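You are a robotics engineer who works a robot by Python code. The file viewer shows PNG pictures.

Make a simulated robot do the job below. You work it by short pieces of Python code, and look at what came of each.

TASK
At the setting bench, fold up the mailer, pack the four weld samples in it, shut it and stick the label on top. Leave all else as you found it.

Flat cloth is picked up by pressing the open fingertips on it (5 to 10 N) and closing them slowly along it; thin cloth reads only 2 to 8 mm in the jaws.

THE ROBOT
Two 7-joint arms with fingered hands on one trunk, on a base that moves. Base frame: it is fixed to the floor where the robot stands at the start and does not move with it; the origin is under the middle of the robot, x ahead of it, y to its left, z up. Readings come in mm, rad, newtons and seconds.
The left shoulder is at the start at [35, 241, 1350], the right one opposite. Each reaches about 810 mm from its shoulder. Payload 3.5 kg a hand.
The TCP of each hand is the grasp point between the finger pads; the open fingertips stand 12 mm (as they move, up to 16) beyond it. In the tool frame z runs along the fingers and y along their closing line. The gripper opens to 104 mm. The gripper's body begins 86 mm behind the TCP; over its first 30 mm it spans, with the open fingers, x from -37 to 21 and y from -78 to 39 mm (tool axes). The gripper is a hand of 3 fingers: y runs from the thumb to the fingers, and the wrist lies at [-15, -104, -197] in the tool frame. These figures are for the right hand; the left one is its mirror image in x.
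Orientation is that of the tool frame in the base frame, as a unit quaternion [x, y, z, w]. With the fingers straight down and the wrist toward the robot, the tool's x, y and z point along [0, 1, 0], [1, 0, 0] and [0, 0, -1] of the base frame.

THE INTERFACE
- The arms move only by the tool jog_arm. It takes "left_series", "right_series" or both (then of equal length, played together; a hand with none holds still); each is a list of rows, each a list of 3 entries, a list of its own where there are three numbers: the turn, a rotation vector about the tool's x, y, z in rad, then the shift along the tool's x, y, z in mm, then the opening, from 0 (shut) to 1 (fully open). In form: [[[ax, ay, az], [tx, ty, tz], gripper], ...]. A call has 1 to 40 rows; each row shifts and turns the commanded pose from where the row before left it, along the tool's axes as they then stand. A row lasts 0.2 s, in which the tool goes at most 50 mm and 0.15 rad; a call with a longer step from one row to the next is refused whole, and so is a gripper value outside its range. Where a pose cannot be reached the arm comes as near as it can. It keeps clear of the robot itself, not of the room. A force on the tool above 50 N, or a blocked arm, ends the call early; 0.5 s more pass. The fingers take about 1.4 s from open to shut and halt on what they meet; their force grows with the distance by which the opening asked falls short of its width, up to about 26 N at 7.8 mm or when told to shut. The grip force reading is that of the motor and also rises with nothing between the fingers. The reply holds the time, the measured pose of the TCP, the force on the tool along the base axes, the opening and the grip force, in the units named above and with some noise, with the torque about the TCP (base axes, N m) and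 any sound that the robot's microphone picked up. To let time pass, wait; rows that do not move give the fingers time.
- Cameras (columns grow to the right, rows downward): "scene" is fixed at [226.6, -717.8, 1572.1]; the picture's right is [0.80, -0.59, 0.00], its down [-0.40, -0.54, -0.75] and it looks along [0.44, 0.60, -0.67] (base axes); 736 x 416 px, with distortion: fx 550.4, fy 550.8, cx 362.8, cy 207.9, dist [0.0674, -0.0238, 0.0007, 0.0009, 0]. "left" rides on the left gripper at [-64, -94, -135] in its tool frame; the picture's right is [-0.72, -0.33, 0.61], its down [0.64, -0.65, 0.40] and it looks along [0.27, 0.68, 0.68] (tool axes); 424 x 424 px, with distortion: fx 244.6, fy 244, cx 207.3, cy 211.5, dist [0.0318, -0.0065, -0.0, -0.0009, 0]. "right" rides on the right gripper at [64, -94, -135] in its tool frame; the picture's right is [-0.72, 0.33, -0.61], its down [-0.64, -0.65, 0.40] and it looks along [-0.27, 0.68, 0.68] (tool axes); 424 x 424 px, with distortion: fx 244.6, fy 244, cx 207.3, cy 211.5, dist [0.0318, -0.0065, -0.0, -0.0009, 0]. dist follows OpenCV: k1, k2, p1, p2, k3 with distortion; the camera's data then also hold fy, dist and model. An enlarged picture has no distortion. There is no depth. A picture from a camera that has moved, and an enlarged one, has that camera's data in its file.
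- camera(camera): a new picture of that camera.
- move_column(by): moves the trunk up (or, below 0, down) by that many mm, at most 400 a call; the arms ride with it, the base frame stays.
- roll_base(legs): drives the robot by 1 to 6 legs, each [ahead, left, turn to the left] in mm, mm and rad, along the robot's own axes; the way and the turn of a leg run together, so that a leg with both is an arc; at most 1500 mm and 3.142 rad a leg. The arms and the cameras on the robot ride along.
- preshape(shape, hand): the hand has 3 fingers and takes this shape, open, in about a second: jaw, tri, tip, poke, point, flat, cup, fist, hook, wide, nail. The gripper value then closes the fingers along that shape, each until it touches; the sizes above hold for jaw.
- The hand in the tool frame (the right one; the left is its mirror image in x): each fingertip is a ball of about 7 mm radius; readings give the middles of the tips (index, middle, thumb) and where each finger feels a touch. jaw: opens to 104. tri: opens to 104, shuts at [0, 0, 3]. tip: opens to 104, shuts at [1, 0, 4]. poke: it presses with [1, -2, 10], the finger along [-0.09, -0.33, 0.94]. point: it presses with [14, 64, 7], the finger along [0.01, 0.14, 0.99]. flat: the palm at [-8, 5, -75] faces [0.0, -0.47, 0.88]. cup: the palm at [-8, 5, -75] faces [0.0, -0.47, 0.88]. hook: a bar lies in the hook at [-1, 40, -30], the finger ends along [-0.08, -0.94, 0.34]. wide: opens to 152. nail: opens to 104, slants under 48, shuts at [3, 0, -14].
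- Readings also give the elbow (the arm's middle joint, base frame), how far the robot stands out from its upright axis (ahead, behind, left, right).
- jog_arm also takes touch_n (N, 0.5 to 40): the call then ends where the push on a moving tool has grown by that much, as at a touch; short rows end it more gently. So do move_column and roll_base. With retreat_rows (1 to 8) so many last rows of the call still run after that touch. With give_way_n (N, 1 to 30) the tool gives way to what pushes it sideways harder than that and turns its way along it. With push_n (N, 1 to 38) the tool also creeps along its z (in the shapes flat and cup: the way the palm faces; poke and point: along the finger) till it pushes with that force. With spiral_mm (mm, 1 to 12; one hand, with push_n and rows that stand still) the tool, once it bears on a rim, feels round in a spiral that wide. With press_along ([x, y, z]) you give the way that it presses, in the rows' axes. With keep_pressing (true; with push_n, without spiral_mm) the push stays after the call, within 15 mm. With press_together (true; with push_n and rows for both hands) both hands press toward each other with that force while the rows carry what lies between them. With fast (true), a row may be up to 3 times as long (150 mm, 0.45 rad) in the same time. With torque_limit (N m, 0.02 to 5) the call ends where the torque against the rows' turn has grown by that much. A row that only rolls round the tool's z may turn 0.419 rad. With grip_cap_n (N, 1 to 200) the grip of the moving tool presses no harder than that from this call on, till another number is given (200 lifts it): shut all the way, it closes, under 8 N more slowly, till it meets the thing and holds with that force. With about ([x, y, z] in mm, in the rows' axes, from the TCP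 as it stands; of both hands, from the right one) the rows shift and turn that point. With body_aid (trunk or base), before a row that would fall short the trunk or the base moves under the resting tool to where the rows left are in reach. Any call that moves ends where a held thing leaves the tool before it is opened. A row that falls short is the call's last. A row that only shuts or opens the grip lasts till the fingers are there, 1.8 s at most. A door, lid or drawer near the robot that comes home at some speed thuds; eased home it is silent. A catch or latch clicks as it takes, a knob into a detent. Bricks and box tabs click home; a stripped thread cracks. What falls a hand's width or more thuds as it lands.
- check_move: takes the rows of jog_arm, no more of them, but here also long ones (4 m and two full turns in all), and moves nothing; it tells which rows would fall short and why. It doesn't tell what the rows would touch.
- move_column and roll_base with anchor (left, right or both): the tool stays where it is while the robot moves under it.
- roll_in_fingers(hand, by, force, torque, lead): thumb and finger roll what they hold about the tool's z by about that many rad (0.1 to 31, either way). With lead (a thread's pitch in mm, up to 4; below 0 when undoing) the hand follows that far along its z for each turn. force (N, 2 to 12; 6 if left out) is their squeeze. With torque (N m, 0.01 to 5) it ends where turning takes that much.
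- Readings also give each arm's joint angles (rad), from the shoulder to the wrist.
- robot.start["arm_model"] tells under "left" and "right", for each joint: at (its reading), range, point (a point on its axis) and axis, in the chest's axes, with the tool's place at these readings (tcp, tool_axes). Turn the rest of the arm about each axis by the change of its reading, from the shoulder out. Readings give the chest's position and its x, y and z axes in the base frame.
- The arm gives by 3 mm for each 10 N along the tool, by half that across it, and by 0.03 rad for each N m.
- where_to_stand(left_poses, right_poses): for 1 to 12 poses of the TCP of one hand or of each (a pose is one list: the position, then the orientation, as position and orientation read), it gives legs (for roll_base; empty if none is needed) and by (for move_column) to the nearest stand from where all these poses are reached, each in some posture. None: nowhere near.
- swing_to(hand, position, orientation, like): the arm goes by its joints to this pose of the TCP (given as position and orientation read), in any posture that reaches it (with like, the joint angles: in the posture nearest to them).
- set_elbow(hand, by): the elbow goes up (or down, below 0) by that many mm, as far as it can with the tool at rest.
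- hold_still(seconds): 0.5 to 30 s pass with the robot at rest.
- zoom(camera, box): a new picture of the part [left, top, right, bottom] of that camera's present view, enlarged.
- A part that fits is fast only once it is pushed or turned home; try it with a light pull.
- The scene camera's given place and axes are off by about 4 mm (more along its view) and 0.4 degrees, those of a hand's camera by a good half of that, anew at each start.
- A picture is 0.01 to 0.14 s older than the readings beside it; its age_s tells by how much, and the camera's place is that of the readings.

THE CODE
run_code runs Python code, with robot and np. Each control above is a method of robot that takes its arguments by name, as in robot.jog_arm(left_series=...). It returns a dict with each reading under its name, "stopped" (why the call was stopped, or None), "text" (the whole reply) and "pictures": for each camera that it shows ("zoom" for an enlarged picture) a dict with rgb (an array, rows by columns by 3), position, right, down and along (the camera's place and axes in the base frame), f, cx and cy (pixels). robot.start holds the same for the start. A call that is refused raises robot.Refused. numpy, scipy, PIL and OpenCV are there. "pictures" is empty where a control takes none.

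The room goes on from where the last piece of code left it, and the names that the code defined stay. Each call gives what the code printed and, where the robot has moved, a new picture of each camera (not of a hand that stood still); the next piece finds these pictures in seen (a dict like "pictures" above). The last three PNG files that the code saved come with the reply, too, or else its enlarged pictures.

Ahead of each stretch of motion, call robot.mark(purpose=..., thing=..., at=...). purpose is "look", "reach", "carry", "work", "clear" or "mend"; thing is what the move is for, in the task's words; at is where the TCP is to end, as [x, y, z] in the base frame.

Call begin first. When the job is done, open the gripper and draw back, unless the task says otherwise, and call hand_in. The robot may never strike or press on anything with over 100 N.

Request:
begin()

```text
The code runs in /workdir/runs/start0.
time_s: 0.0
left_position: [410.0, -6.1, 1084.0]
left_orientation: [0.707, 0.707, 0.0, -0.001]
left_wrist_force: [0.9, 1.1, -0.7]
left_wrist_torque: [0.02, 0.02, 0.0]
left_gripper_width: 103.5
left_grip_force: 0.1
left_shape: jaw
left_fingertips: [[-5.4, 57.4, 2.7], [11.1, 59.0, 4.4], [0.5, -59.3, 2.1]]
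left_joint angles: [0.478, -0.166, -0.75, 1.993, -0.281, -1.936, 0.625]
left_elbow: [179.1, 173.5, 1094.0]
right_position: [291.9, -385.7, 1069.0]
right_orientation: [0.706, 0.708, 0.0, 0.001]
right_wrist_force: [-0.9, -0.1, 0.0]
right_wrist_torque: [-0.03, 0.01, 0.0]
right_gripper_width: 103.7
right_grip_force: 0.1
right_shape: jaw
right_fingertips: [[6.3, 57.8, 3.6], [-10.5, 60.0, 3.9], [-0.2, -59.2, 2.4]]
right_joint angles: [-0.679, 0.846, 0.667, 2.506, 0.86, -1.274, 0.384]
right_elbow: [-72.1, -476.8, 1195.0]
trunk travel left (down, up): [-445.0, 309.0]
robot x, y, heading: [-4.8, -0.5, -0.002]
stands out: [486.0, 240.0, 301.0, 553.0]
chest position: [14.4, -0.1, 1351.0]
chest axes: [[0.9992, 0.0, -0.041], [0.0, 1.0, 0.0], [0.041, 0.0, 0.9992]]
at 0 s; pictures: scene, right, left
```

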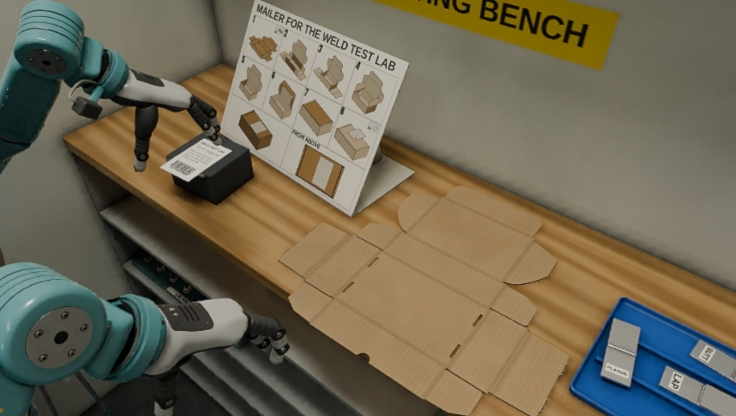

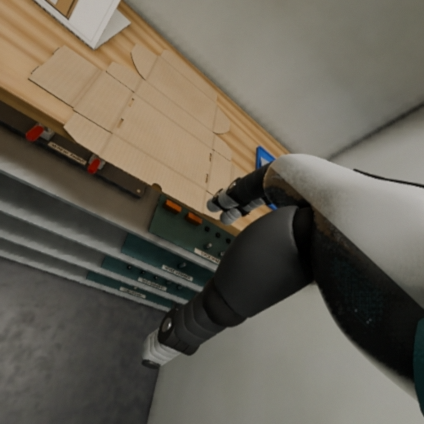

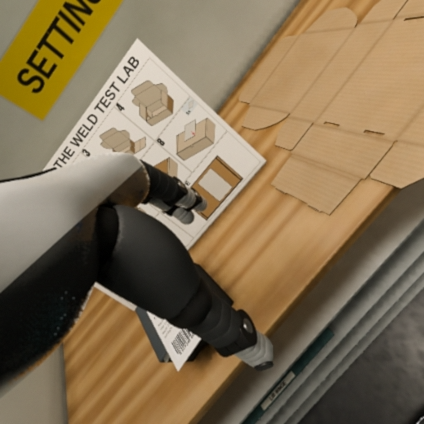

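```python
from PIL import Image
import json
def save(p,name):
    Image.fromarray(np.asarray(p['rgb']).astype(np.uint8)).save(name)
def zm(cam,box,name=None):
    r=robot.zoom(camera=cam,box=box)
    p=r['pictures']['zoom']
    if name: save(p,name)
    return p
z1=zm('scene',[215,0,415,220],'a.png')
z2=zm('scene',[225,20,325,120],'b.png')
z3=zm('scene',[305,35,405,135],'c.png')
print({k:(v if k!='rgb' else v.shape) for k,v in z1.items()})
print(robot.start.keys())
print(robot.start['arm_model'])
```

```text
{'position': array([ 226.6, -717.8, 1572.1]), 'right': array([ 0.8041, -0.5945,  0.    ]), 'down': array([-0.3961, -0.5358, -0.7456]), 'along': array([ 0.4433,  0.5996, -0.6663]), 'f': 1049.8, 'cx': 458.5, 'cy': 392.9, 'age_s': 0.074, 'rgb': (416, 736, 3)}
dict_keys(['stopped', 'text', 'time_s', 'left_position', 'left_orientation', 'left_wrist_force', 'left_wrist_torque', 'left_gripper_width', 'left_grip_force', 'left_shape', 'left_fingertips', 'left_joint angles', 'left_elbow', 'right_position', 'right_orientation', 'right_wrist_force', 'right_wrist_torque', 'right_gripper_width', 'right_grip_force', 'right_shape', 'right_fingertips', 'right_joint angles', 'right_elbow', 'trunk travel left (down, up)', 'robot x, y, heading', 'stands out', 'chest position', 'chest axes', 'pictures', 'arm_model'])
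{'left': {'at': [0.47822, -0.16493, -0.75049, 1.99229, -0.281, -1.93557, 0.62483], 'range': [[-1.15192, 2.96706], [-0.40143, 2.56563], [-2.56563, 2.56563], [0.03491, 2.51327], [-2.86234, 2.86234], [-2.00713, 2.00713], [-3.00197, 3.00197]], 'point': [[20.0, 173.5, 0.0], [20.0, 240.5, 0.0], [61.1, 225.7, -79.2], [174.1, 171.7, -251.6], [225.1, 110.8, -202.1], [293.2, 7.3, -58.9], [328.0, 7.3, -101.4]], 'axis': [[0.0, -1.0, 0.0], [0.8878, 0.0, 0.4602], [-0.454, 0.1642, 0.8758], [-0.6607, -0.7214, -0.2073], [-0.3597, 0.5467, -0.7562], [-0.4521, -0.811, -0.3713], [-0.6342, -0.0004, 0.7732]], 'slides': [False, False, False, False, False, False, False], 'tcp': [405.6, -7.7, -251.7], 'tool_axes': [[-0.0002, 1.0, 0.0004], [0.9992, 0.0002, 0.0412], [0.0412, 0.0004, -0.9992]]}, 'right': {'at': [-0.67963, 0.84596, 0.66654, 2.50594, 0.86045, -1.27374, 0.38362], 'range': [[-1.15192, 2.96706], [-0.40143, 2.56563], [-2.56563, 2.56563], [0.03491, 2.51327], [-2.86234, 2.86234], [-2.00713, 2.00713], [-3.00197, 3.00197]], 'point': [[20.0, -173.5, 0.0], [20.0, -240.5, 0.0], [-17.7, -308.3, -46.7], [-79.8, -478.1, -159.4], [11.6, -468.3, -141.4], [176.5, -400.4, -77.9], [211.3, -400.4, -120.4]], 'axis': [[0.0, -1.0, 0.0], [-0.7778, 0.0, 0.6285], [-0.4167, -0.7486, -0.5157], [-0.1111, -0.5211, 0.8462], [0.8709, 0.3591, 0.3355], [0.2905, -0.9268, 0.238], [0.634, 0.0001, -0.7733]], 'slides': [False, False, False, False, False, False, False], 'tcp': [288.9, -385.3, -270.7], 'tool_axes': [[-0.0011, 1.0, -0.0007], [0.9992, 0.0011, 0.0409], [0.0409, -0.0007, -0.9992]]}}
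at 0 s; pictures: a.png, b.png, c.png
```

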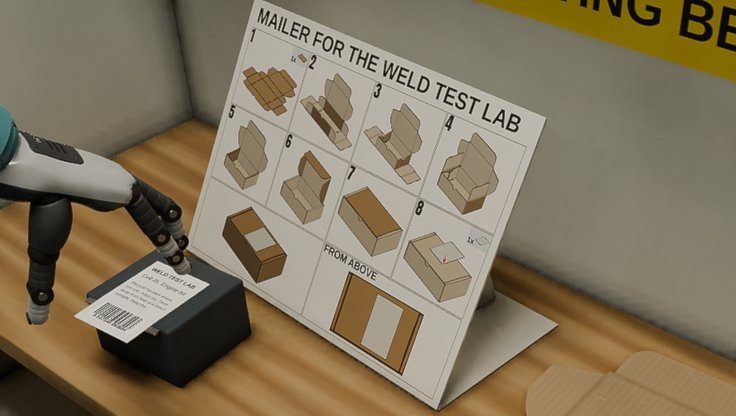

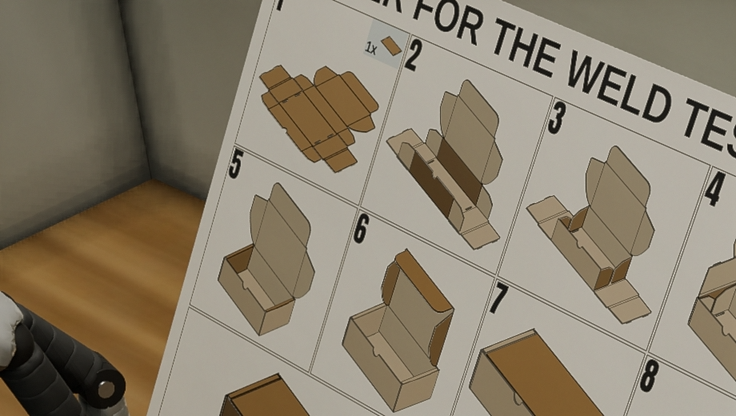

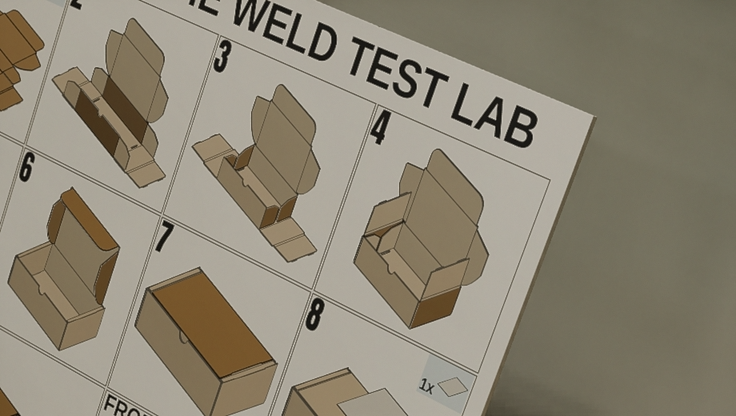

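```python
z1=zm('scene',[235,85,385,205],'a.png')
z2=zm('scene',[270,175,590,416],'b.png')
z3=zm('scene',[556,280,736,416],'c.png')
```

```text
at 0 s; pictures: a.png, b.png, c.png
```

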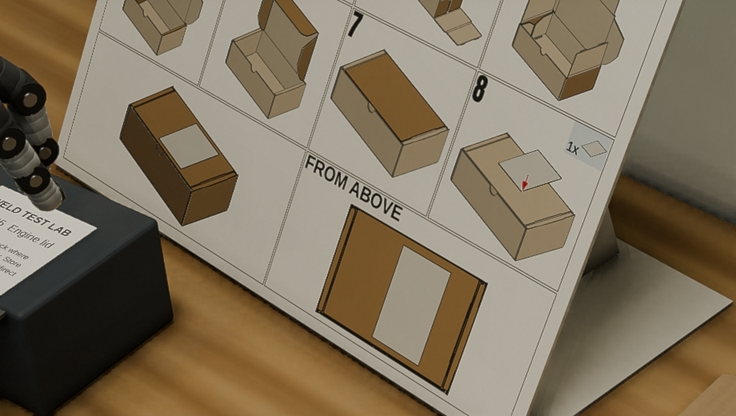

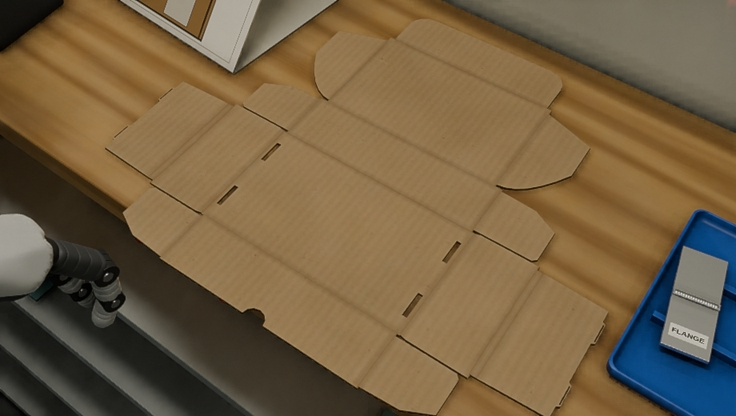

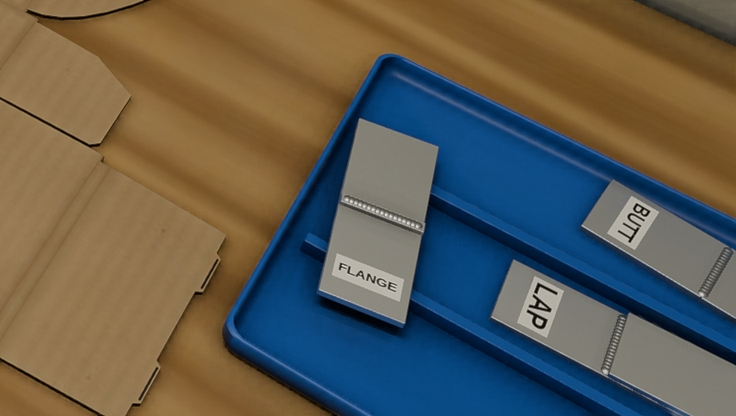

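```python
zL=zm('left',[224,0,424,220],'a.png')
zR=zm('right',[20,20,280,240],'b.png')
zP=zm('scene',[150,125,260,210],'c.png')
for z in (zL,zR,zP): print({k:(v if k!='rgb' else v.shape) for k,v in z.items()})
print({k:(v if k!='rgb' else v.shape) for k,v in robot.start['pictures']['left'].items()})
```

```text
{'position': array([ 315.1,  -70.9, 1219. ]), 'right': array([-0.325 , -0.7201, -0.6131]), 'down': array([-0.653 ,  0.6398, -0.4053]), 'along': array([ 0.6841,  0.2686, -0.6781]), 'f': 479.1, 'cx': 3.9, 'cy': 407.2, 'age_s': 0.079, 'rgb': (424, 424, 3)}
{'position': array([ 197.2, -321.7, 1202.9]), 'right': array([ 0.3272, -0.7191,  0.6131]), 'down': array([-0.6522, -0.6414, -0.4041]), 'along': array([ 0.6838, -0.2676, -0.6788]), 'f': 404.4, 'cx': 303.9, 'cy': 344.2, 'age_s': 0.072, 'rgb': (424, 424, 3)}
{'position': array([ 226.6, -717.8, 1572.1]), 'right': array([ 0.8041, -0.5945,  0.    ]), 'down': array([-0.3961, -0.5358, -0.7456]), 'along': array([ 0.4433,  0.5996, -0.6663]), 'f': 2703.3, 'cx': 1137.9, 'cy': 405.7, 'age_s': 0.074, 'rgb': (416, 736, 3)}
{'position': array([ 315.1,  -70.9, 1219. ]), 'right': array([-0.325 , -0.7201, -0.6131]), 'down': array([-0.653 ,  0.6398, -0.4053]), 'along': array([ 0.6841,  0.2686, -0.6781]), 'f': 244.6, 'cx': 207.3, 'cy': 211.5, 'fy': 244.0, 'dist': array([ 0.0318, -0.0065, -0.    , -0.0009,  0.    ]), 'model': 'radial', 'age_s': 0.079, 'rgb': (424, 424, 3)}
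at 0 s; pictures: a.png, b.png, c.png
```

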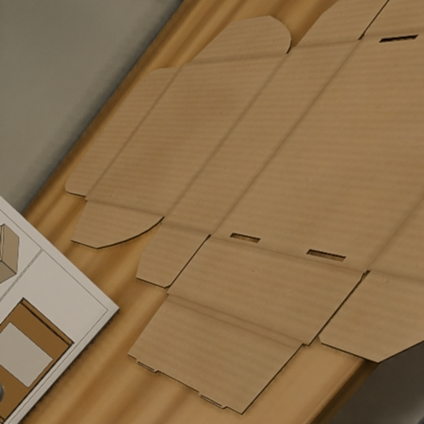

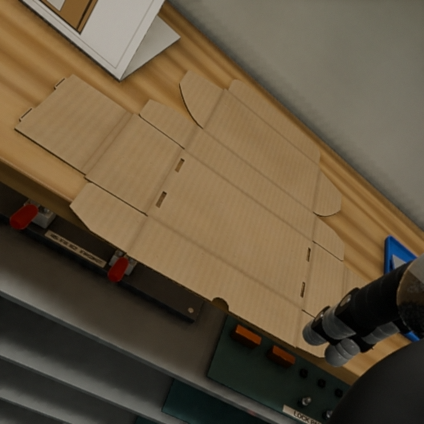

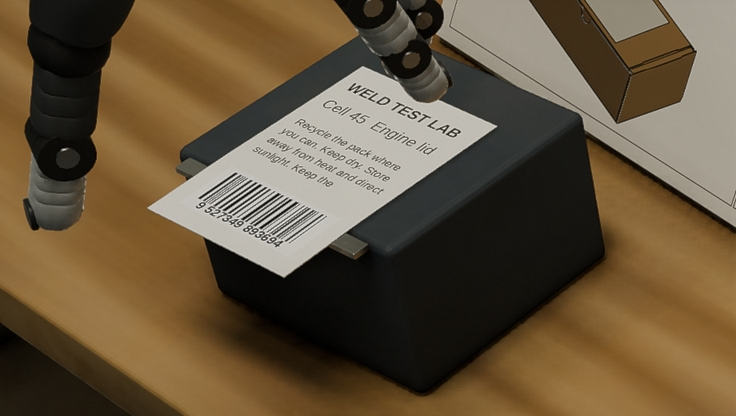

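```python
import cv2
from scipy.spatial.transform import Rotation as Rot
np.set_printoptions(precision=1,suppress=True,linewidth=150)
def ray(p,uv):
    f=p['f']; fy=p.get('fy',f)
    x=(uv[0]-p['cx'])/f; y=(uv[1]-p['cy'])/fy
    if 'dist' in p and p['dist'] is not None:
        K=np.array([[f,0,p['cx']],[0,fy,p['cy']],[0,0,1.]])
        x,y=cv2.undistortPoints(np.array([[uv]],float),K,np.array(p['dist'],float))[0,0]
    d=np.array(p['along'])+x*np.array(p['right'])+y*np.array(p['down'])
    return np.array(p['position'],float),d/np.linalg.norm(d)
def onz(p,uv,z):
    o,d=ray(p,uv); return o+d*(z-o[2])/d[2]
def onplane(p,uv,p0,n):
    o,d=ray(p,uv); n=np.array(n,float); return o+d*np.dot(np.array(p0)-o,n)/np.dot(d,n)
def tri(*obs):
    A=np.zeros((3,3));b=np.zeros(3);rs=[ray(p,uv) for p,uv in obs]
    for o,d in rs:
        M=np.eye(3)-np.outer(d,d);A+=M;b+=M@o
    X=np.linalg.solve(A,b)
    return X,[round(float(np.linalg.norm(np.cross(X-o,d))),1) for o,d in rs]
def proj(p,X):
    X=np.atleast_2d(np.array(X,float))-np.array(p['position'])
    c=np.stack([X@np.array(p['right']),X@np.array(p['down']),X@np.array(p['along'])],1)
    x=c[:,0]/c[:,2];y=c[:,1]/c[:,2]
    if 'dist' in p and p['dist'] is not None:
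        k1,k2,p1,p2,k3=p['dist'];r2=x*x+y*y;k=1+k1*r2+k2*r2*r2+k3*r2**3
        x,y=x*k+2*p1*x*y+p2*(r2+2*x*x),y*k+p1*(r2+2*y*y)+2*p2*x*y
    return np.stack([p['cx']+p['f']*x,p['cy']+p.get('fy',p['f'])*y],1)
zB=z2
pts={'slotLnear':[(zB,(228,195)),(zL,(326,255)),(zR,(161,199))],
'slotLfar':[(zB,(271,152)),(zL,(245,238)),(zR,(180,164))],
'slotRfar':[(zB,(452,252)),(zL,(398,38.5)),(zR,(309,254))],
'slotRnear':[(zB,(412.5,305)),(zR,(303,290))],
'Lcorner_near':[(zB,(106,148.5)),(zL,(241,414)),(zR,(15,128))],
'Lcorner_far':[(zB,(183,82)),(zL,(128,355)),(zR,(73,74))],
'cardcorner':[(zB,(232,72)),(zL,(119,310)),(zR,(120,80))],
}
for k,v in pts.items(): print(k,*tri(*v))
```

```text
slotLnear [ 561.7 -224.5  863.8] [0.5, 1.8, 1.6]
slotLfar [ 628.7 -204.7  864.6] [1.2, 1.5, 0.8]
slotRfar [ 684.9 -400.1  865.5] [0.4, 2.5, 2.1]
slotRnear [ 617.9 -419.2  862.3] [1.2, 1.2]
Lcorner_near [500.3 -99.2 860.9] [1.4, 1.1, 1.0]
Lcorner_far [615.5 -65.6 862.5] [1.2, 1.1, 0.2]
cardcorner [665.2 -87.7 865.4] [0.9, 1.1, 1.0]
at 0 s; pictures: none, as the robot has not moved
```

```python
def ortho(ps,z,xr,yr,s=2.0,R=None,O=None):
    # image: up = +x , right = -y
    xs=np.arange(xr[1],xr[0],-1/s); ys=np.arange(yr[1],yr[0],-1/s)
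    X,Y=np.meshgrid(xs,ys,indexing='ij')
    P=np.stack([X.ravel(),Y.ravel(),np.full(X.size,z)],1)
    if R is not None: P=P@np.array(R).T+np.array(O)
    out=np.zeros(X.shape+(3,),np.uint8); best=np.full(X.shape,-1e9)
    for p in ps:
        uv=proj(p,P).astype(np.float32); h,w=p['rgb'].shape[:2]
        u=uv[:,0].reshape(X.shape);v=uv[:,1].reshape(X.shape)
        im=cv2.remap(np.asarray(p['rgb']).astype(np.uint8),u,v,cv2.INTER_CUBIC)
        m=np.minimum(np.minimum(u,w-1-u),np.minimum(v,h-1-v))
        dep=((P-np.array(p['position']))@np.array(p['along'])).reshape(X.shape)
        sc=np.where((m>0)&(dep>0),m,-1e9)
        k=(sc>best)&(sc>0); out[k]=im[k]; best[k]=sc[k]
    return out
def grid(im,xr,yr,s,step=50,col=(0,255,255)):
    im=im.copy()
    for x in range(int(np.ceil(xr[0]/step))*step,int(xr[1]),step):
        r=int(round((xr[1]-x)*s)); im[r:r+1,::3]=col; cv2.putText(im,str(x),(2,r-2),0,0.4,col,1)
    for y in range(int(np.ceil(yr[0]/step))*step,int(yr[1]),step):
        c=int(round((yr[1]-y)*s)); im[::3,c:c+1]=col; cv2.putText(im,str(y),(c+2,12),0,0.4,col,1)
    return im
tiles=[]
for x0 in (262,402,542):
    for y0 in (165,250,316):
        tiles.append(zm('scene',[x0,y0,x0+177,y0+100]))
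xr=(430,920);yr=(-800,-20)
im=ortho(tiles,863,xr,yr,1.6)
Image.fromarray(grid(im,xr,yr,1.6)).save('a.png')
```

```text
at 0 s; pictures: a.png
```

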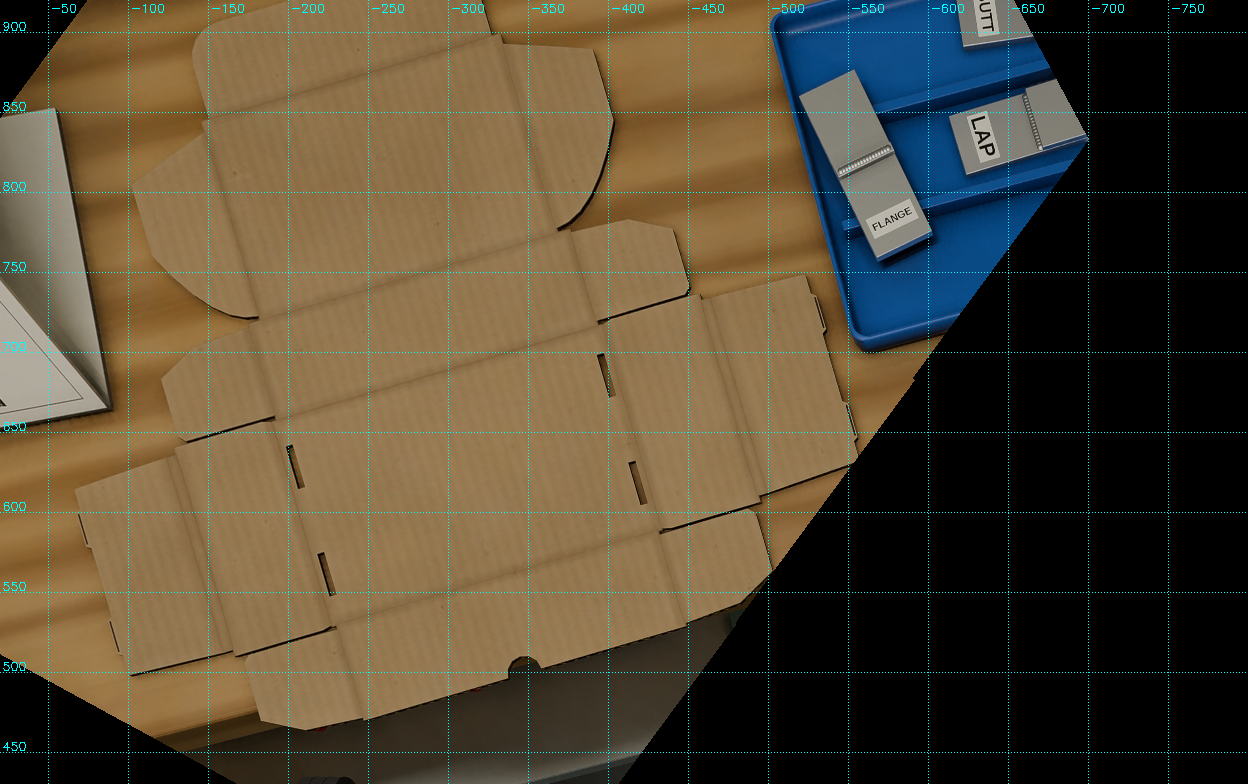

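```python
th=np.radians(16.2)
def Rz(a): return Rot.from_euler('z',a).as_matrix()
RB=Rz(th); OB=np.array([623.3,-312.1,0])
tiles+= [zm('scene',[330,150,507,250]),zm('scene',[440,150,617,250]),zm('scene',[559,316,736,416])]
xr=(-150,350);yr=(-290,290)
im=ortho(tiles,863,xr,yr,2.2,RB,OB)
Image.fromarray(grid(im,xr,yr,2.2)).save('a.png')
xr=(-200,450);yr=(-700,650)
sc=robot.camera(camera='scene')['pictures']['scene']
im=ortho([sc],860,xr,yr,1.0,RB,OB)
Image.fromarray(grid(im,xr,yr,1.0,100)).save('b.png')
```

```text
at 0 s; pictures: a.png, b.png
```

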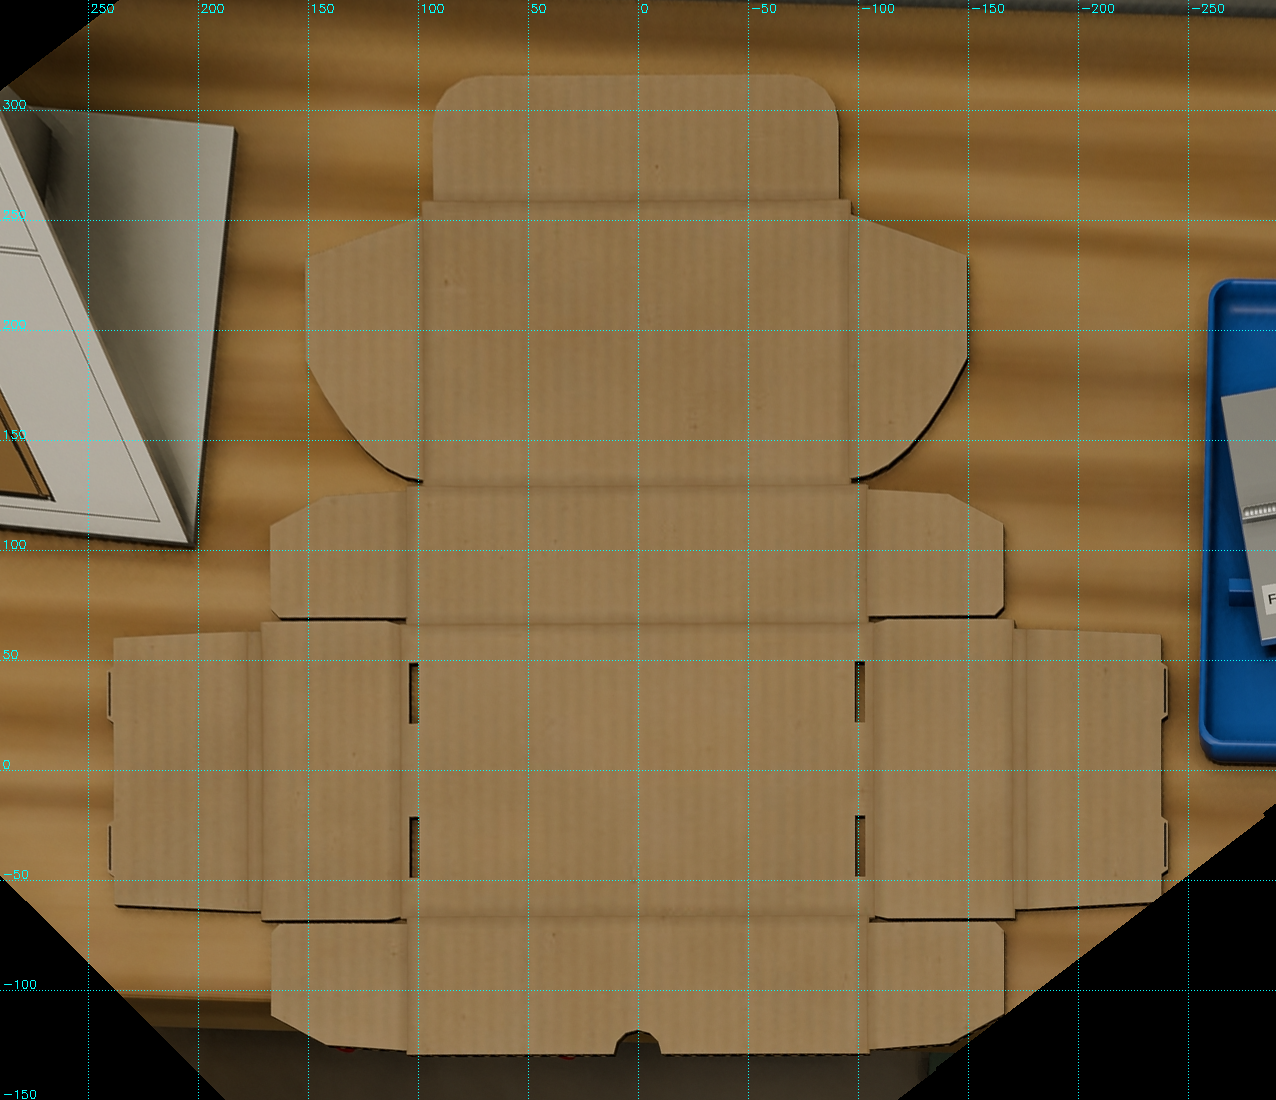

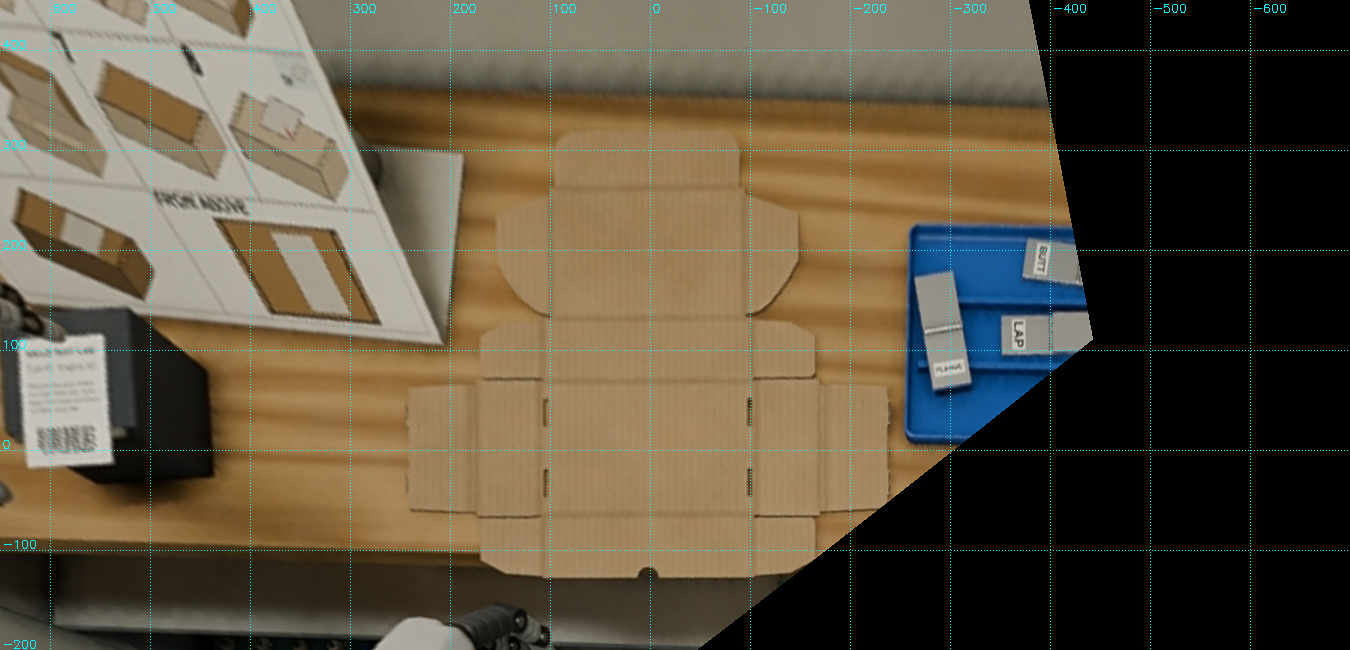

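```python
def B(u,v,z): return OB+RB@np.array([u,v,0.])+np.array([0,0,z])
def toB(P):
    P=np.array(P,float); return (P-OB)@RB
def zat(cam,P,w=120,name=None):
    p=robot.camera(camera=cam)['pictures'][cam]
    u,v=proj(p,P)[0]; H,W=p['rgb'].shape[:2]; h=w*H/W
    l=min(max(u-w/2,0),W-w); t=min(max(v-h/2,0),H-h)
    return zm(cam,[int(l),int(t),int(l+w),int(t+h)],name)
a=zat('scene',B(180,-120,863),100,'a.png')
b=zat('scene',B(0,-200,863),120,'b.png')
c=zat('scene',B(-50,190,863),100,'c.png')
```

```text
at 0 s; pictures: a.png, b.png, c.png
```

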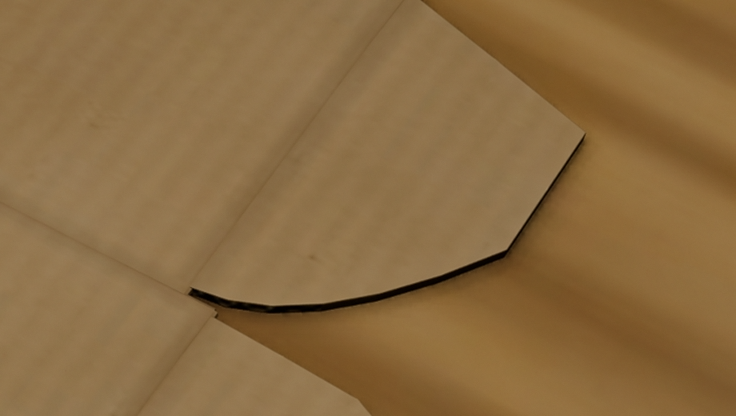

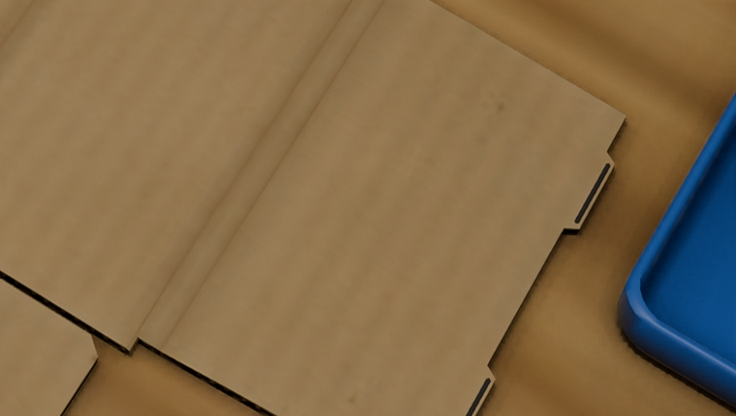

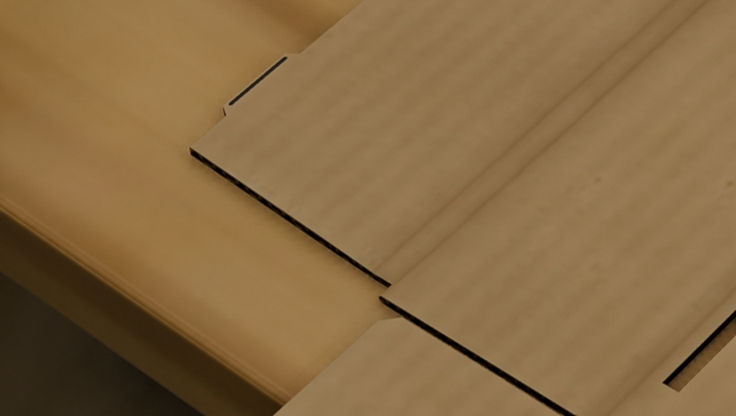

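```python
st=robot.start
def pose(r,h): return np.array(r[h+'_position'],float),Rot.from_quat(r[h+'_orientation']).as_matrix()
def toolview(ps,r,h,name,s=3.0,x=0):
    P,R=pose(r,h)
    # image up = -z , right = +y
    M=np.stack([-R[:,2],-R[:,1],R[:,0]],1)
    xr=(-30,260);yr=(-110,200)
    im=ortho(ps,x,xr,yr,s,M,P)
    Image.fromarray(grid(im,xr,yr,s,20)).save(name)
a=zm('scene',[20,20,270,180],'a.png')
toolview([a],st,'left','b.png')
b=zm('scene',[100,280,340,416],'c.png')
```

```text
at 0 s; pictures: a.png, b.png, c.png
```

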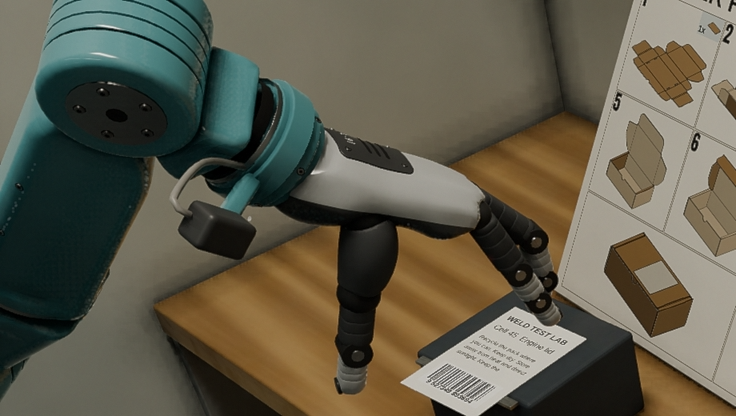

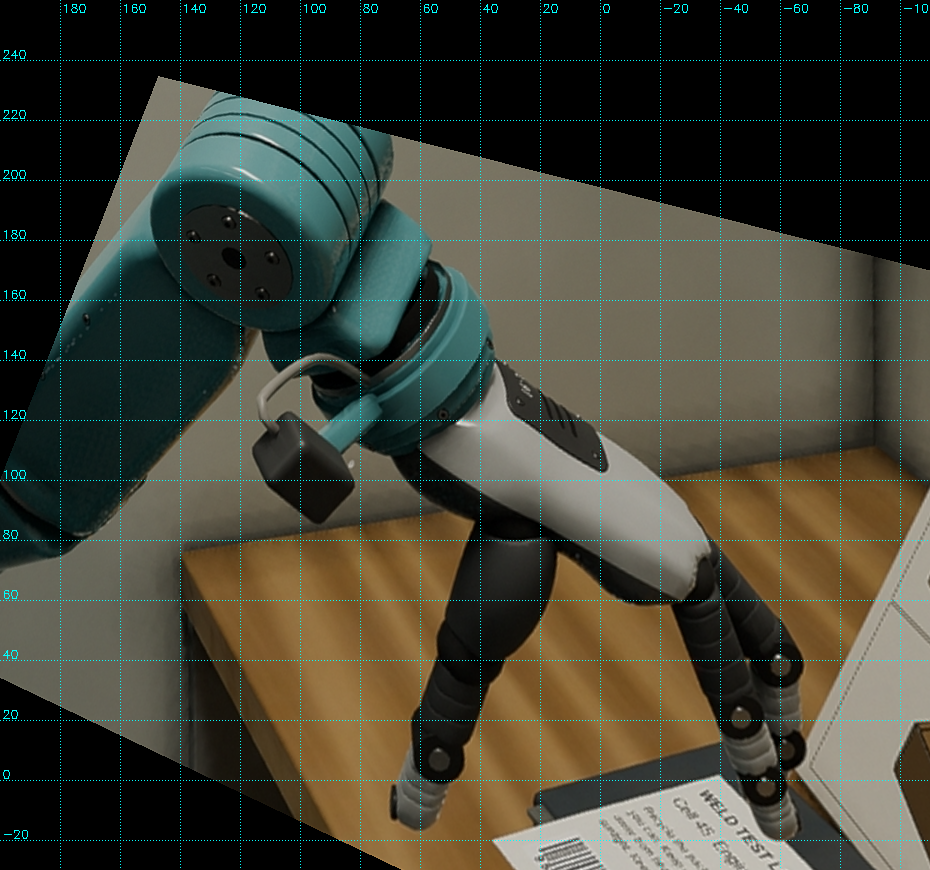

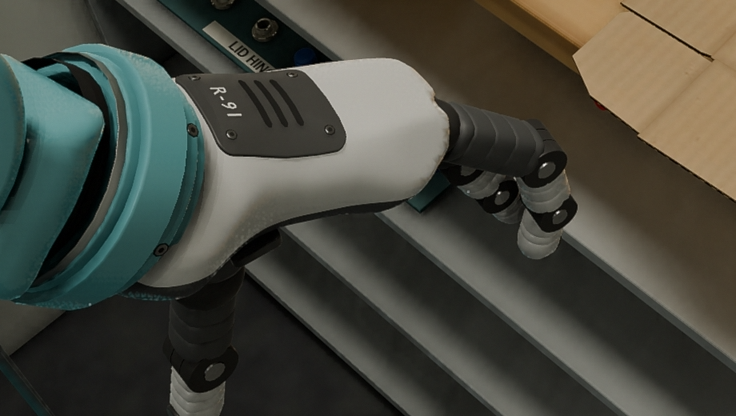

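```python
from scipy.optimize import least_squares
AM=st['arm_model']
R0=np.array([[0,1,0],[1,0,0],[0,0,-1.]]).T
def ori(psi=0,phi=0,rho=0):
    # in bench frame; psi yaw, phi pitch forward, rho roll about the horizontal forward axis
    return Rz(np.radians(psi))@Rot.from_euler('x',np.radians(rho)).as_matrix()@Rot.from_euler('y',-np.radians(phi)).as_matrix()@R0
def W(P,R): return OB+RB@np.array(P,float), RB@R
def p7(P,R):
    a,b=W(P,R); return [float(x) for x in a]+[float(x) for x in Rot.from_matrix(b).as_quat()]
def fk(h,q,pts=False):
    m=AM[h]; Rm=np.eye(3); t=np.zeros(3); out=[]
    for i in range(7):
        p=np.array(m['point'][i]); a=np.array(m['axis'][i]); a=a/np.linalg.norm(a)
        out.append(Rm@p+t)
        r=Rot.from_rotvec(a*(q[i]-m['at'][i])).as_matrix()
        t=t+Rm@(p-r@p); Rm=Rm@r
    P=Rm@np.array(m['tcp'])+t; R=Rm@np.array(m['tool_axes']).T
    return (P,R,out) if pts else (P,R)
def ik(h,P,R,chest,q0,w=0.02):
    C,CR=chest; Pc=(np.array(P)-C)@CR; Rc=CR.T@R
    rg=np.array(AM[h]['range'])
    def f(q):
        p,r=fk(h,q); return np.r_[(p-Pc)/100,Rot.from_matrix(r@Rc.T).as_rotvec()*2,w*0.3*(q-q0)]
    s=least_squares(f,np.clip(q0,rg[:,0]+.04,rg[:,1]-.04),bounds=(rg[:,0]+.03,rg[:,1]-.03))
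    p,r=fk(h,s.x)
    return s.x,np.linalg.norm(p-Pc),np.degrees(np.linalg.norm(Rot.from_matrix(r@Rc.T).as_rotvec()))
Lp=[((-100,25,885),ori(0,65)),((-30,25,910),ori(0,10)),((-150,25,1030),ori(0,-10)),((-105,25,873),ori(0,0)),((-160,215,805),ori(-40,50)),((-85,100,885),ori(-90,0)),((-85,170,970),ori(-90,0))]
Rp=[((0,-70,873),ori(75,0)),((80,-100,905),ori(70,50)),((-70,-100,985),ori(90,50)),((-160,-215,805),ori(40,50)),((-85,-100,885),ori(90,0)),((-85,-170,970),ori(90,0))]
r=robot.where_to_stand(left_poses=[p7(*x) for x in Lp],right_poses=[p7(*x) for x in Rp]); print(r)
for h in ('left','right'):
    P,R,o=fk(h,np.array(AM[h]['at']),True); print([round(float(np.linalg.norm(o[a]-o[b]))) for a,b in ((1,3),(3,5))])
def chest_at(u,v,z,tilt=0.041):
    return B(u+19,v,z), RB@Rot.from_euler('y',tilt).as_matrix()
for (u,z) in ((-500,1200),(-530,1200),(-480,1270)):
    print('stand',u,z)
    for h,ps in (('left',Lp),('right',Rp)):
        q0=np.array([0.3,0.5,0,1.5,0,0,0.])
        for x in ps:
            q,e,a=ik(h,*W(*x),chest_at(u,0,z),q0); print(h,x[0],np.array2string(q,precision=2),round(e,1),round(a,1))
```

```text
{'stopped': None, 'text': 'legs: [[225.0, -525.0, 0.0], [0.0, 0.0, 0.524]]\nby: -100.0', 'legs': [[225.0, -525.0, 0.0], [0.0, 0.0, 0.524]], 'by': -100.0, 'pictures': {}}
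[303, 280]
[303, 280]
stand -500 1200
left (-100, 25, 885) [-0.5  -0.37 -0.37  1.8   0.08  0.46 -0.59] 0.0 0.0
left (-30, 25, 910) [ 0.22 -0.37 -0.44  1.95 -0.55 -1.46  0.24] 0.0 0.0
left (-150, 25, 1030) [ 1.44  0.3  -1.26  2.19  1.1  -1.98  1.7 ] 0.0 0.0
left (-105, 25, 873) [ 0.05 -0.37 -0.51  2.07 -0.58 -1.59  0.23] 0.0 0.0
left (-160, 215, 805) [-0.43  0.87 -0.35  1.84  0.15  0.49  0.38] 0.0 0.0
left (-85, 100, 885) [ 0.65  0.46 -0.6   1.78  1.23 -1.55 -0.77] 0.0 0.0
left (-85, 170, 970) [ 0.76  0.6  -0.45  1.86  1.45 -1.72 -0.72] 0.0 0.0
right (0, -70, 873) [ 0.74  0.23 -0.53  1.46  0.98 -1.48 -0.72] 0.0 0.0
right (80, -100, 905) [ 0.91  0.52 -1.03  0.92 -0.45  0.92  1.3 ] 0.0 0.0
right (-70, -100, 985) [ 0.85  0.87 -1.03  1.6  -0.48  0.96  1.53] 0.0 0.0
right (-160, -215, 805) [-0.43  0.87 -0.35  1.84  0.14  0.49  0.38] 0.0 0.0
right (-85, -100, 885) [ 0.65  0.46 -0.6   1.78  1.23 -1.55 -0.77] 0.0 0.0
right (-85, -170, 970) [ 0.76  0.6  -0.45  1.86  1.45 -1.72 -0.72] 0.0 0.0
stand -530 1200
left (-100, 25, 885) [-0.39 -0.37 -0.35  1.74  0.17  0.43 -0.65] 0.0 0.0
left (-30, 25, 910) [ 0.31 -0.37 -0.39  1.84 -0.51 -1.43  0.25] 0.0 0.0
left (-150, 25, 1030) [ 1.39  0.29 -1.2   2.09  1.02 -1.98  1.56] 0.0 0.0
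left (-105, 25, 873) [ 0.15 -0.37 -0.45  1.97 -0.53 -1.58  0.24] 0.0 0.0
left (-160, 215, 805) [-0.3   0.87 -0.41  1.79  0.14  0.46  0.43] 0.0 0.0
left (-85, 100, 885) [ 0.7   0.38 -0.56  1.64  1.2  -1.59 -0.85] 0.0 0.0
left (-85, 170, 970) [ 0.81  0.52 -0.43  1.71  1.4  -1.77 -0.8 ] 0.0 0.0
right (0, -70, 873) [ 0.8   0.15 -0.46  1.28  0.93 -1.49 -0.83] 0.0 0.0
right (80, -100, 905) [ 0.99  0.36 -0.95  0.59 -0.54  1.09  1.28] 0.0 0.0
right (-70, -100, 985) [ 0.91  0.79 -1.04  1.44 -0.49  1.03  1.53] 0.0 0.0
right (-160, -215, 805) [-0.3   0.87 -0.41  1.79  0.14  0.46  0.43] 0.0 0.0
right (-85, -100, 885) [ 0.7   0.38 -0.56  1.64  1.2  -1.59 -0.85] 0.0 0.0
right (-85, -170, 970) [ 0.81  0.52 -0.43  1.71  1.4  -1.77 -0.8 ] 0.0 0.0
stand -480 1270
left (-100, 25, 885) [-0.46 -0.35 -0.29  1.53 -0.    0.7  -0.45] 0.0 0.0
left (-30, 25, 910) [ 0.03 -0.37 -0.41  1.9  -0.59 -1.21  0.26] 0.0 0.0
left (-150, 25, 1030) [ 0.09 -0.37 -0.67  2.33 -0.63 -1.98  0.21] 17.7 7.1
left (-105, 25, 873) [-0.14 -0.37 -0.46  1.99 -0.6  -1.32  0.24] 0.0 0.0
left (-160, 215, 805) [-0.36  0.73 -0.44  1.56  0.05  0.68  0.37] 0.0 0.0
left (-85, 100, 885) [ 0.51  0.47 -0.64  1.75  1.16 -1.41 -0.87] 0.0 0.0
left (-85, 170, 970) [ 0.58  0.65 -0.49  1.89  1.38 -1.57 -0.82] 0.0 0.0
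right (0, -70, 873) [ 0.61  0.24 -0.56  1.42  0.95 -1.34 -0.8 ] 0.0 0.0
right (80, -100, 905) [ 0.81  0.41 -0.95  0.71 -0.48  1.04  1.14] 0.0 0.0
right (-70, -100, 985) [ 0.71  0.83 -1.04  1.52 -0.48  0.99  1.35] 0.0 0.0
right (-160, -215, 805) [-0.36  0.73 -0.44  1.56  0.05  0.68  0.37] 0.0 0.0
right (-85, -100, 885) [ 0.51  0.47 -0.64  1.75  1.16 -1.41 -0.87] 0.0 0.0
right (-85, -170, 970) [ 0.58  0.65 -0.49  1.89  1.38 -1.57 -0.82] 0.0 0.0
at 0 s; pictures: scene
```

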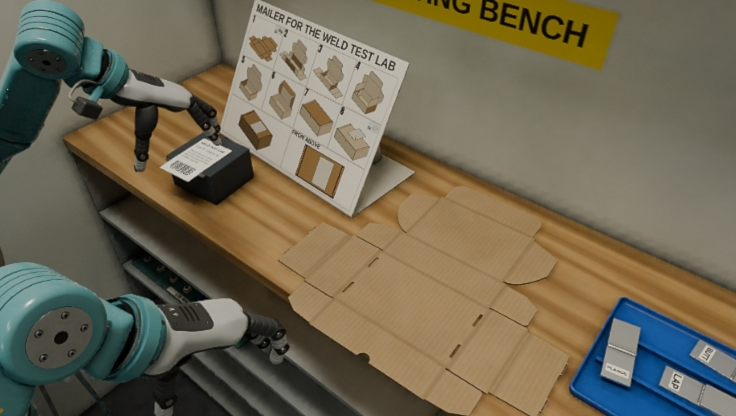

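```python
zl2=zm('left',[110,260,260,410],'a.png')
zc=zm('scene',[255,110,385,220],'b.png')
zr2=zm('right',[200,100,424,324],'c.png')
```

```text
at 0 s; pictures: a.png, b.png, c.png
```

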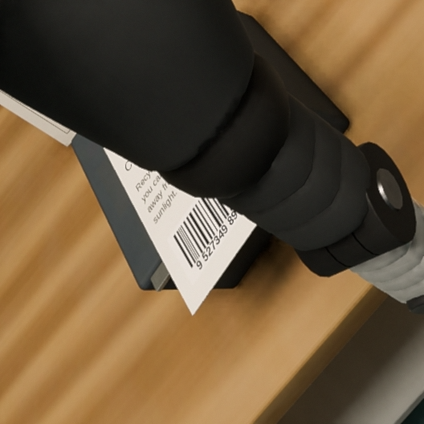

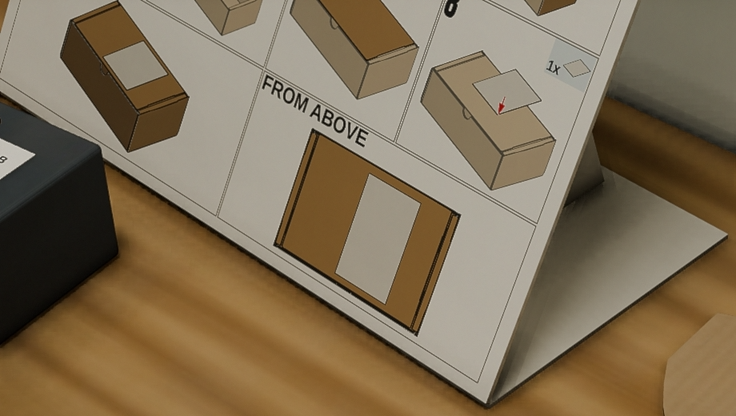

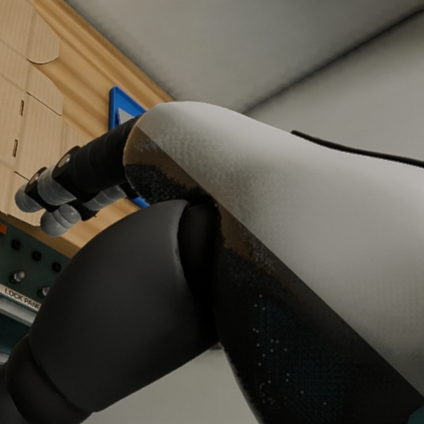

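```python
X,e=tri((zP,(148,208)),(zl2,(193,315.5))); print('label near-left',toB(X),e)
X2,e=tri((zP,(177,169)),(zl2,(157,292))); print('peel edge left',toB(X2),e)
for uv in [(148,208),(283,277),(497,126),(362,67),(357,259),(177,169)]: print(uv,toB(onz(zP,uv,X[2])))
for uv in [(424,395),(606,262),(220,292)]: print('base',uv,toB(onz(zP,uv,860)))
Hm=cv2.getPerspectiveTransform(np.float32([[313,128],[461,214],[416,336],[274,245]]),np.float32([[-109,68],[109,68],[109,-68],[-109,-68]]))
print(cv2.perspectiveTransform(np.float32([[[369,173],[421,204],[385,305],[334,274]]]),Hm))
# card corners
s0=st['pictures']['scene']; l0=st['pictures']['left']
X,e=tri((z1,(0,0)),(z1,(1,1))) if False else tri((s0,(409,62)),(l0,(137,38))); print('card top right',toB(X),e)
# bench front edge
for uv in [(64,137),(180,222),(285,293)]: print('edge',toB(onz(s0,uv,860)))
print(toB(onz(c,(0,207),860)),toB(onz(c,(280,408),860)))
```

```text
label near-left [-60.2 538.1 925.6] [0.8, 0.8]
peel edge left [-34.9 553.5 923.1] [1.3, 1.3]
(148, 208) [-61.2 537.8 925.6]
(283, 277) [-57.1 461.9 925.6]
(497, 126) [ 59.  469.9 925.6]
(362, 67) [ 53.6 546.  925.6]
(357, 259) [-32.8 448.1 925.6]
(177, 169) [-38.2 549.5 925.6]
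base (424, 395) [-27.2 433.6 860. ]
base (606, 262) [ 76.1 437.  860. ]
base (220, 292) [-35. 550. 860.]
[[[-18.   56.4]
  [ 58.3  55.9]
  [ 58.7 -57.6]
  [-17.9 -59. ]]]
card top right [ 248.6  188.3 1128.6] [1.8, 1.8]
edge [-75.2 876.9 860. ]
edge [-99.8 453.1 860. ]
edge [-105.9  178.7  860. ]
[-99.9 262.2 860. ] [-104.3  168.9  860. ]
at 0 s; pictures: none, as the robot has not moved
```

```python
for uv in [(250,108),(410,17)]: print('room corner',toB(onplane(zr2,uv,B(335,0,0),RB[:,0])))
x0,y0,h0=st['robot x, y, heading']
tgt=B(-510,0,0)[:2]; dth=th-h0
d=Rz(-h0-dth/2)[:2,:2]@(tgt-np.array([x0,y0]))/(np.sin(dth/2)/(dth/2))
print(tgt,d,dth)
```

```text
room corner [ 335.  -570.4  945.5]
room corner [ 335.  -574.1 1209.1]
[ 133.6 -454.4] [  73.7 -470.4] 0.2847433388230814
at 0 s; pictures: none, as the robot has not moved
```

```python
zr3=zm('right',[60,240,244,424],'a.png')
r0=st['pictures']['right']
im=cv2.resize(np.asarray(r0['rgb']).astype(np.uint8),None,fx=2,fy=2,interpolation=cv2.INTER_CUBIC)
im=(255*(im/255.)**0.6).astype(np.uint8)
Image.fromarray(im).save('b.png')
for uv in [(158,370),(149,420)]: print(toB(onz(r0,uv,0)))
```

```text
[-362.7 -538.3    0. ]
[-534.8 -542.7    0. ]
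at 0 s; pictures: a.png, b.png
```

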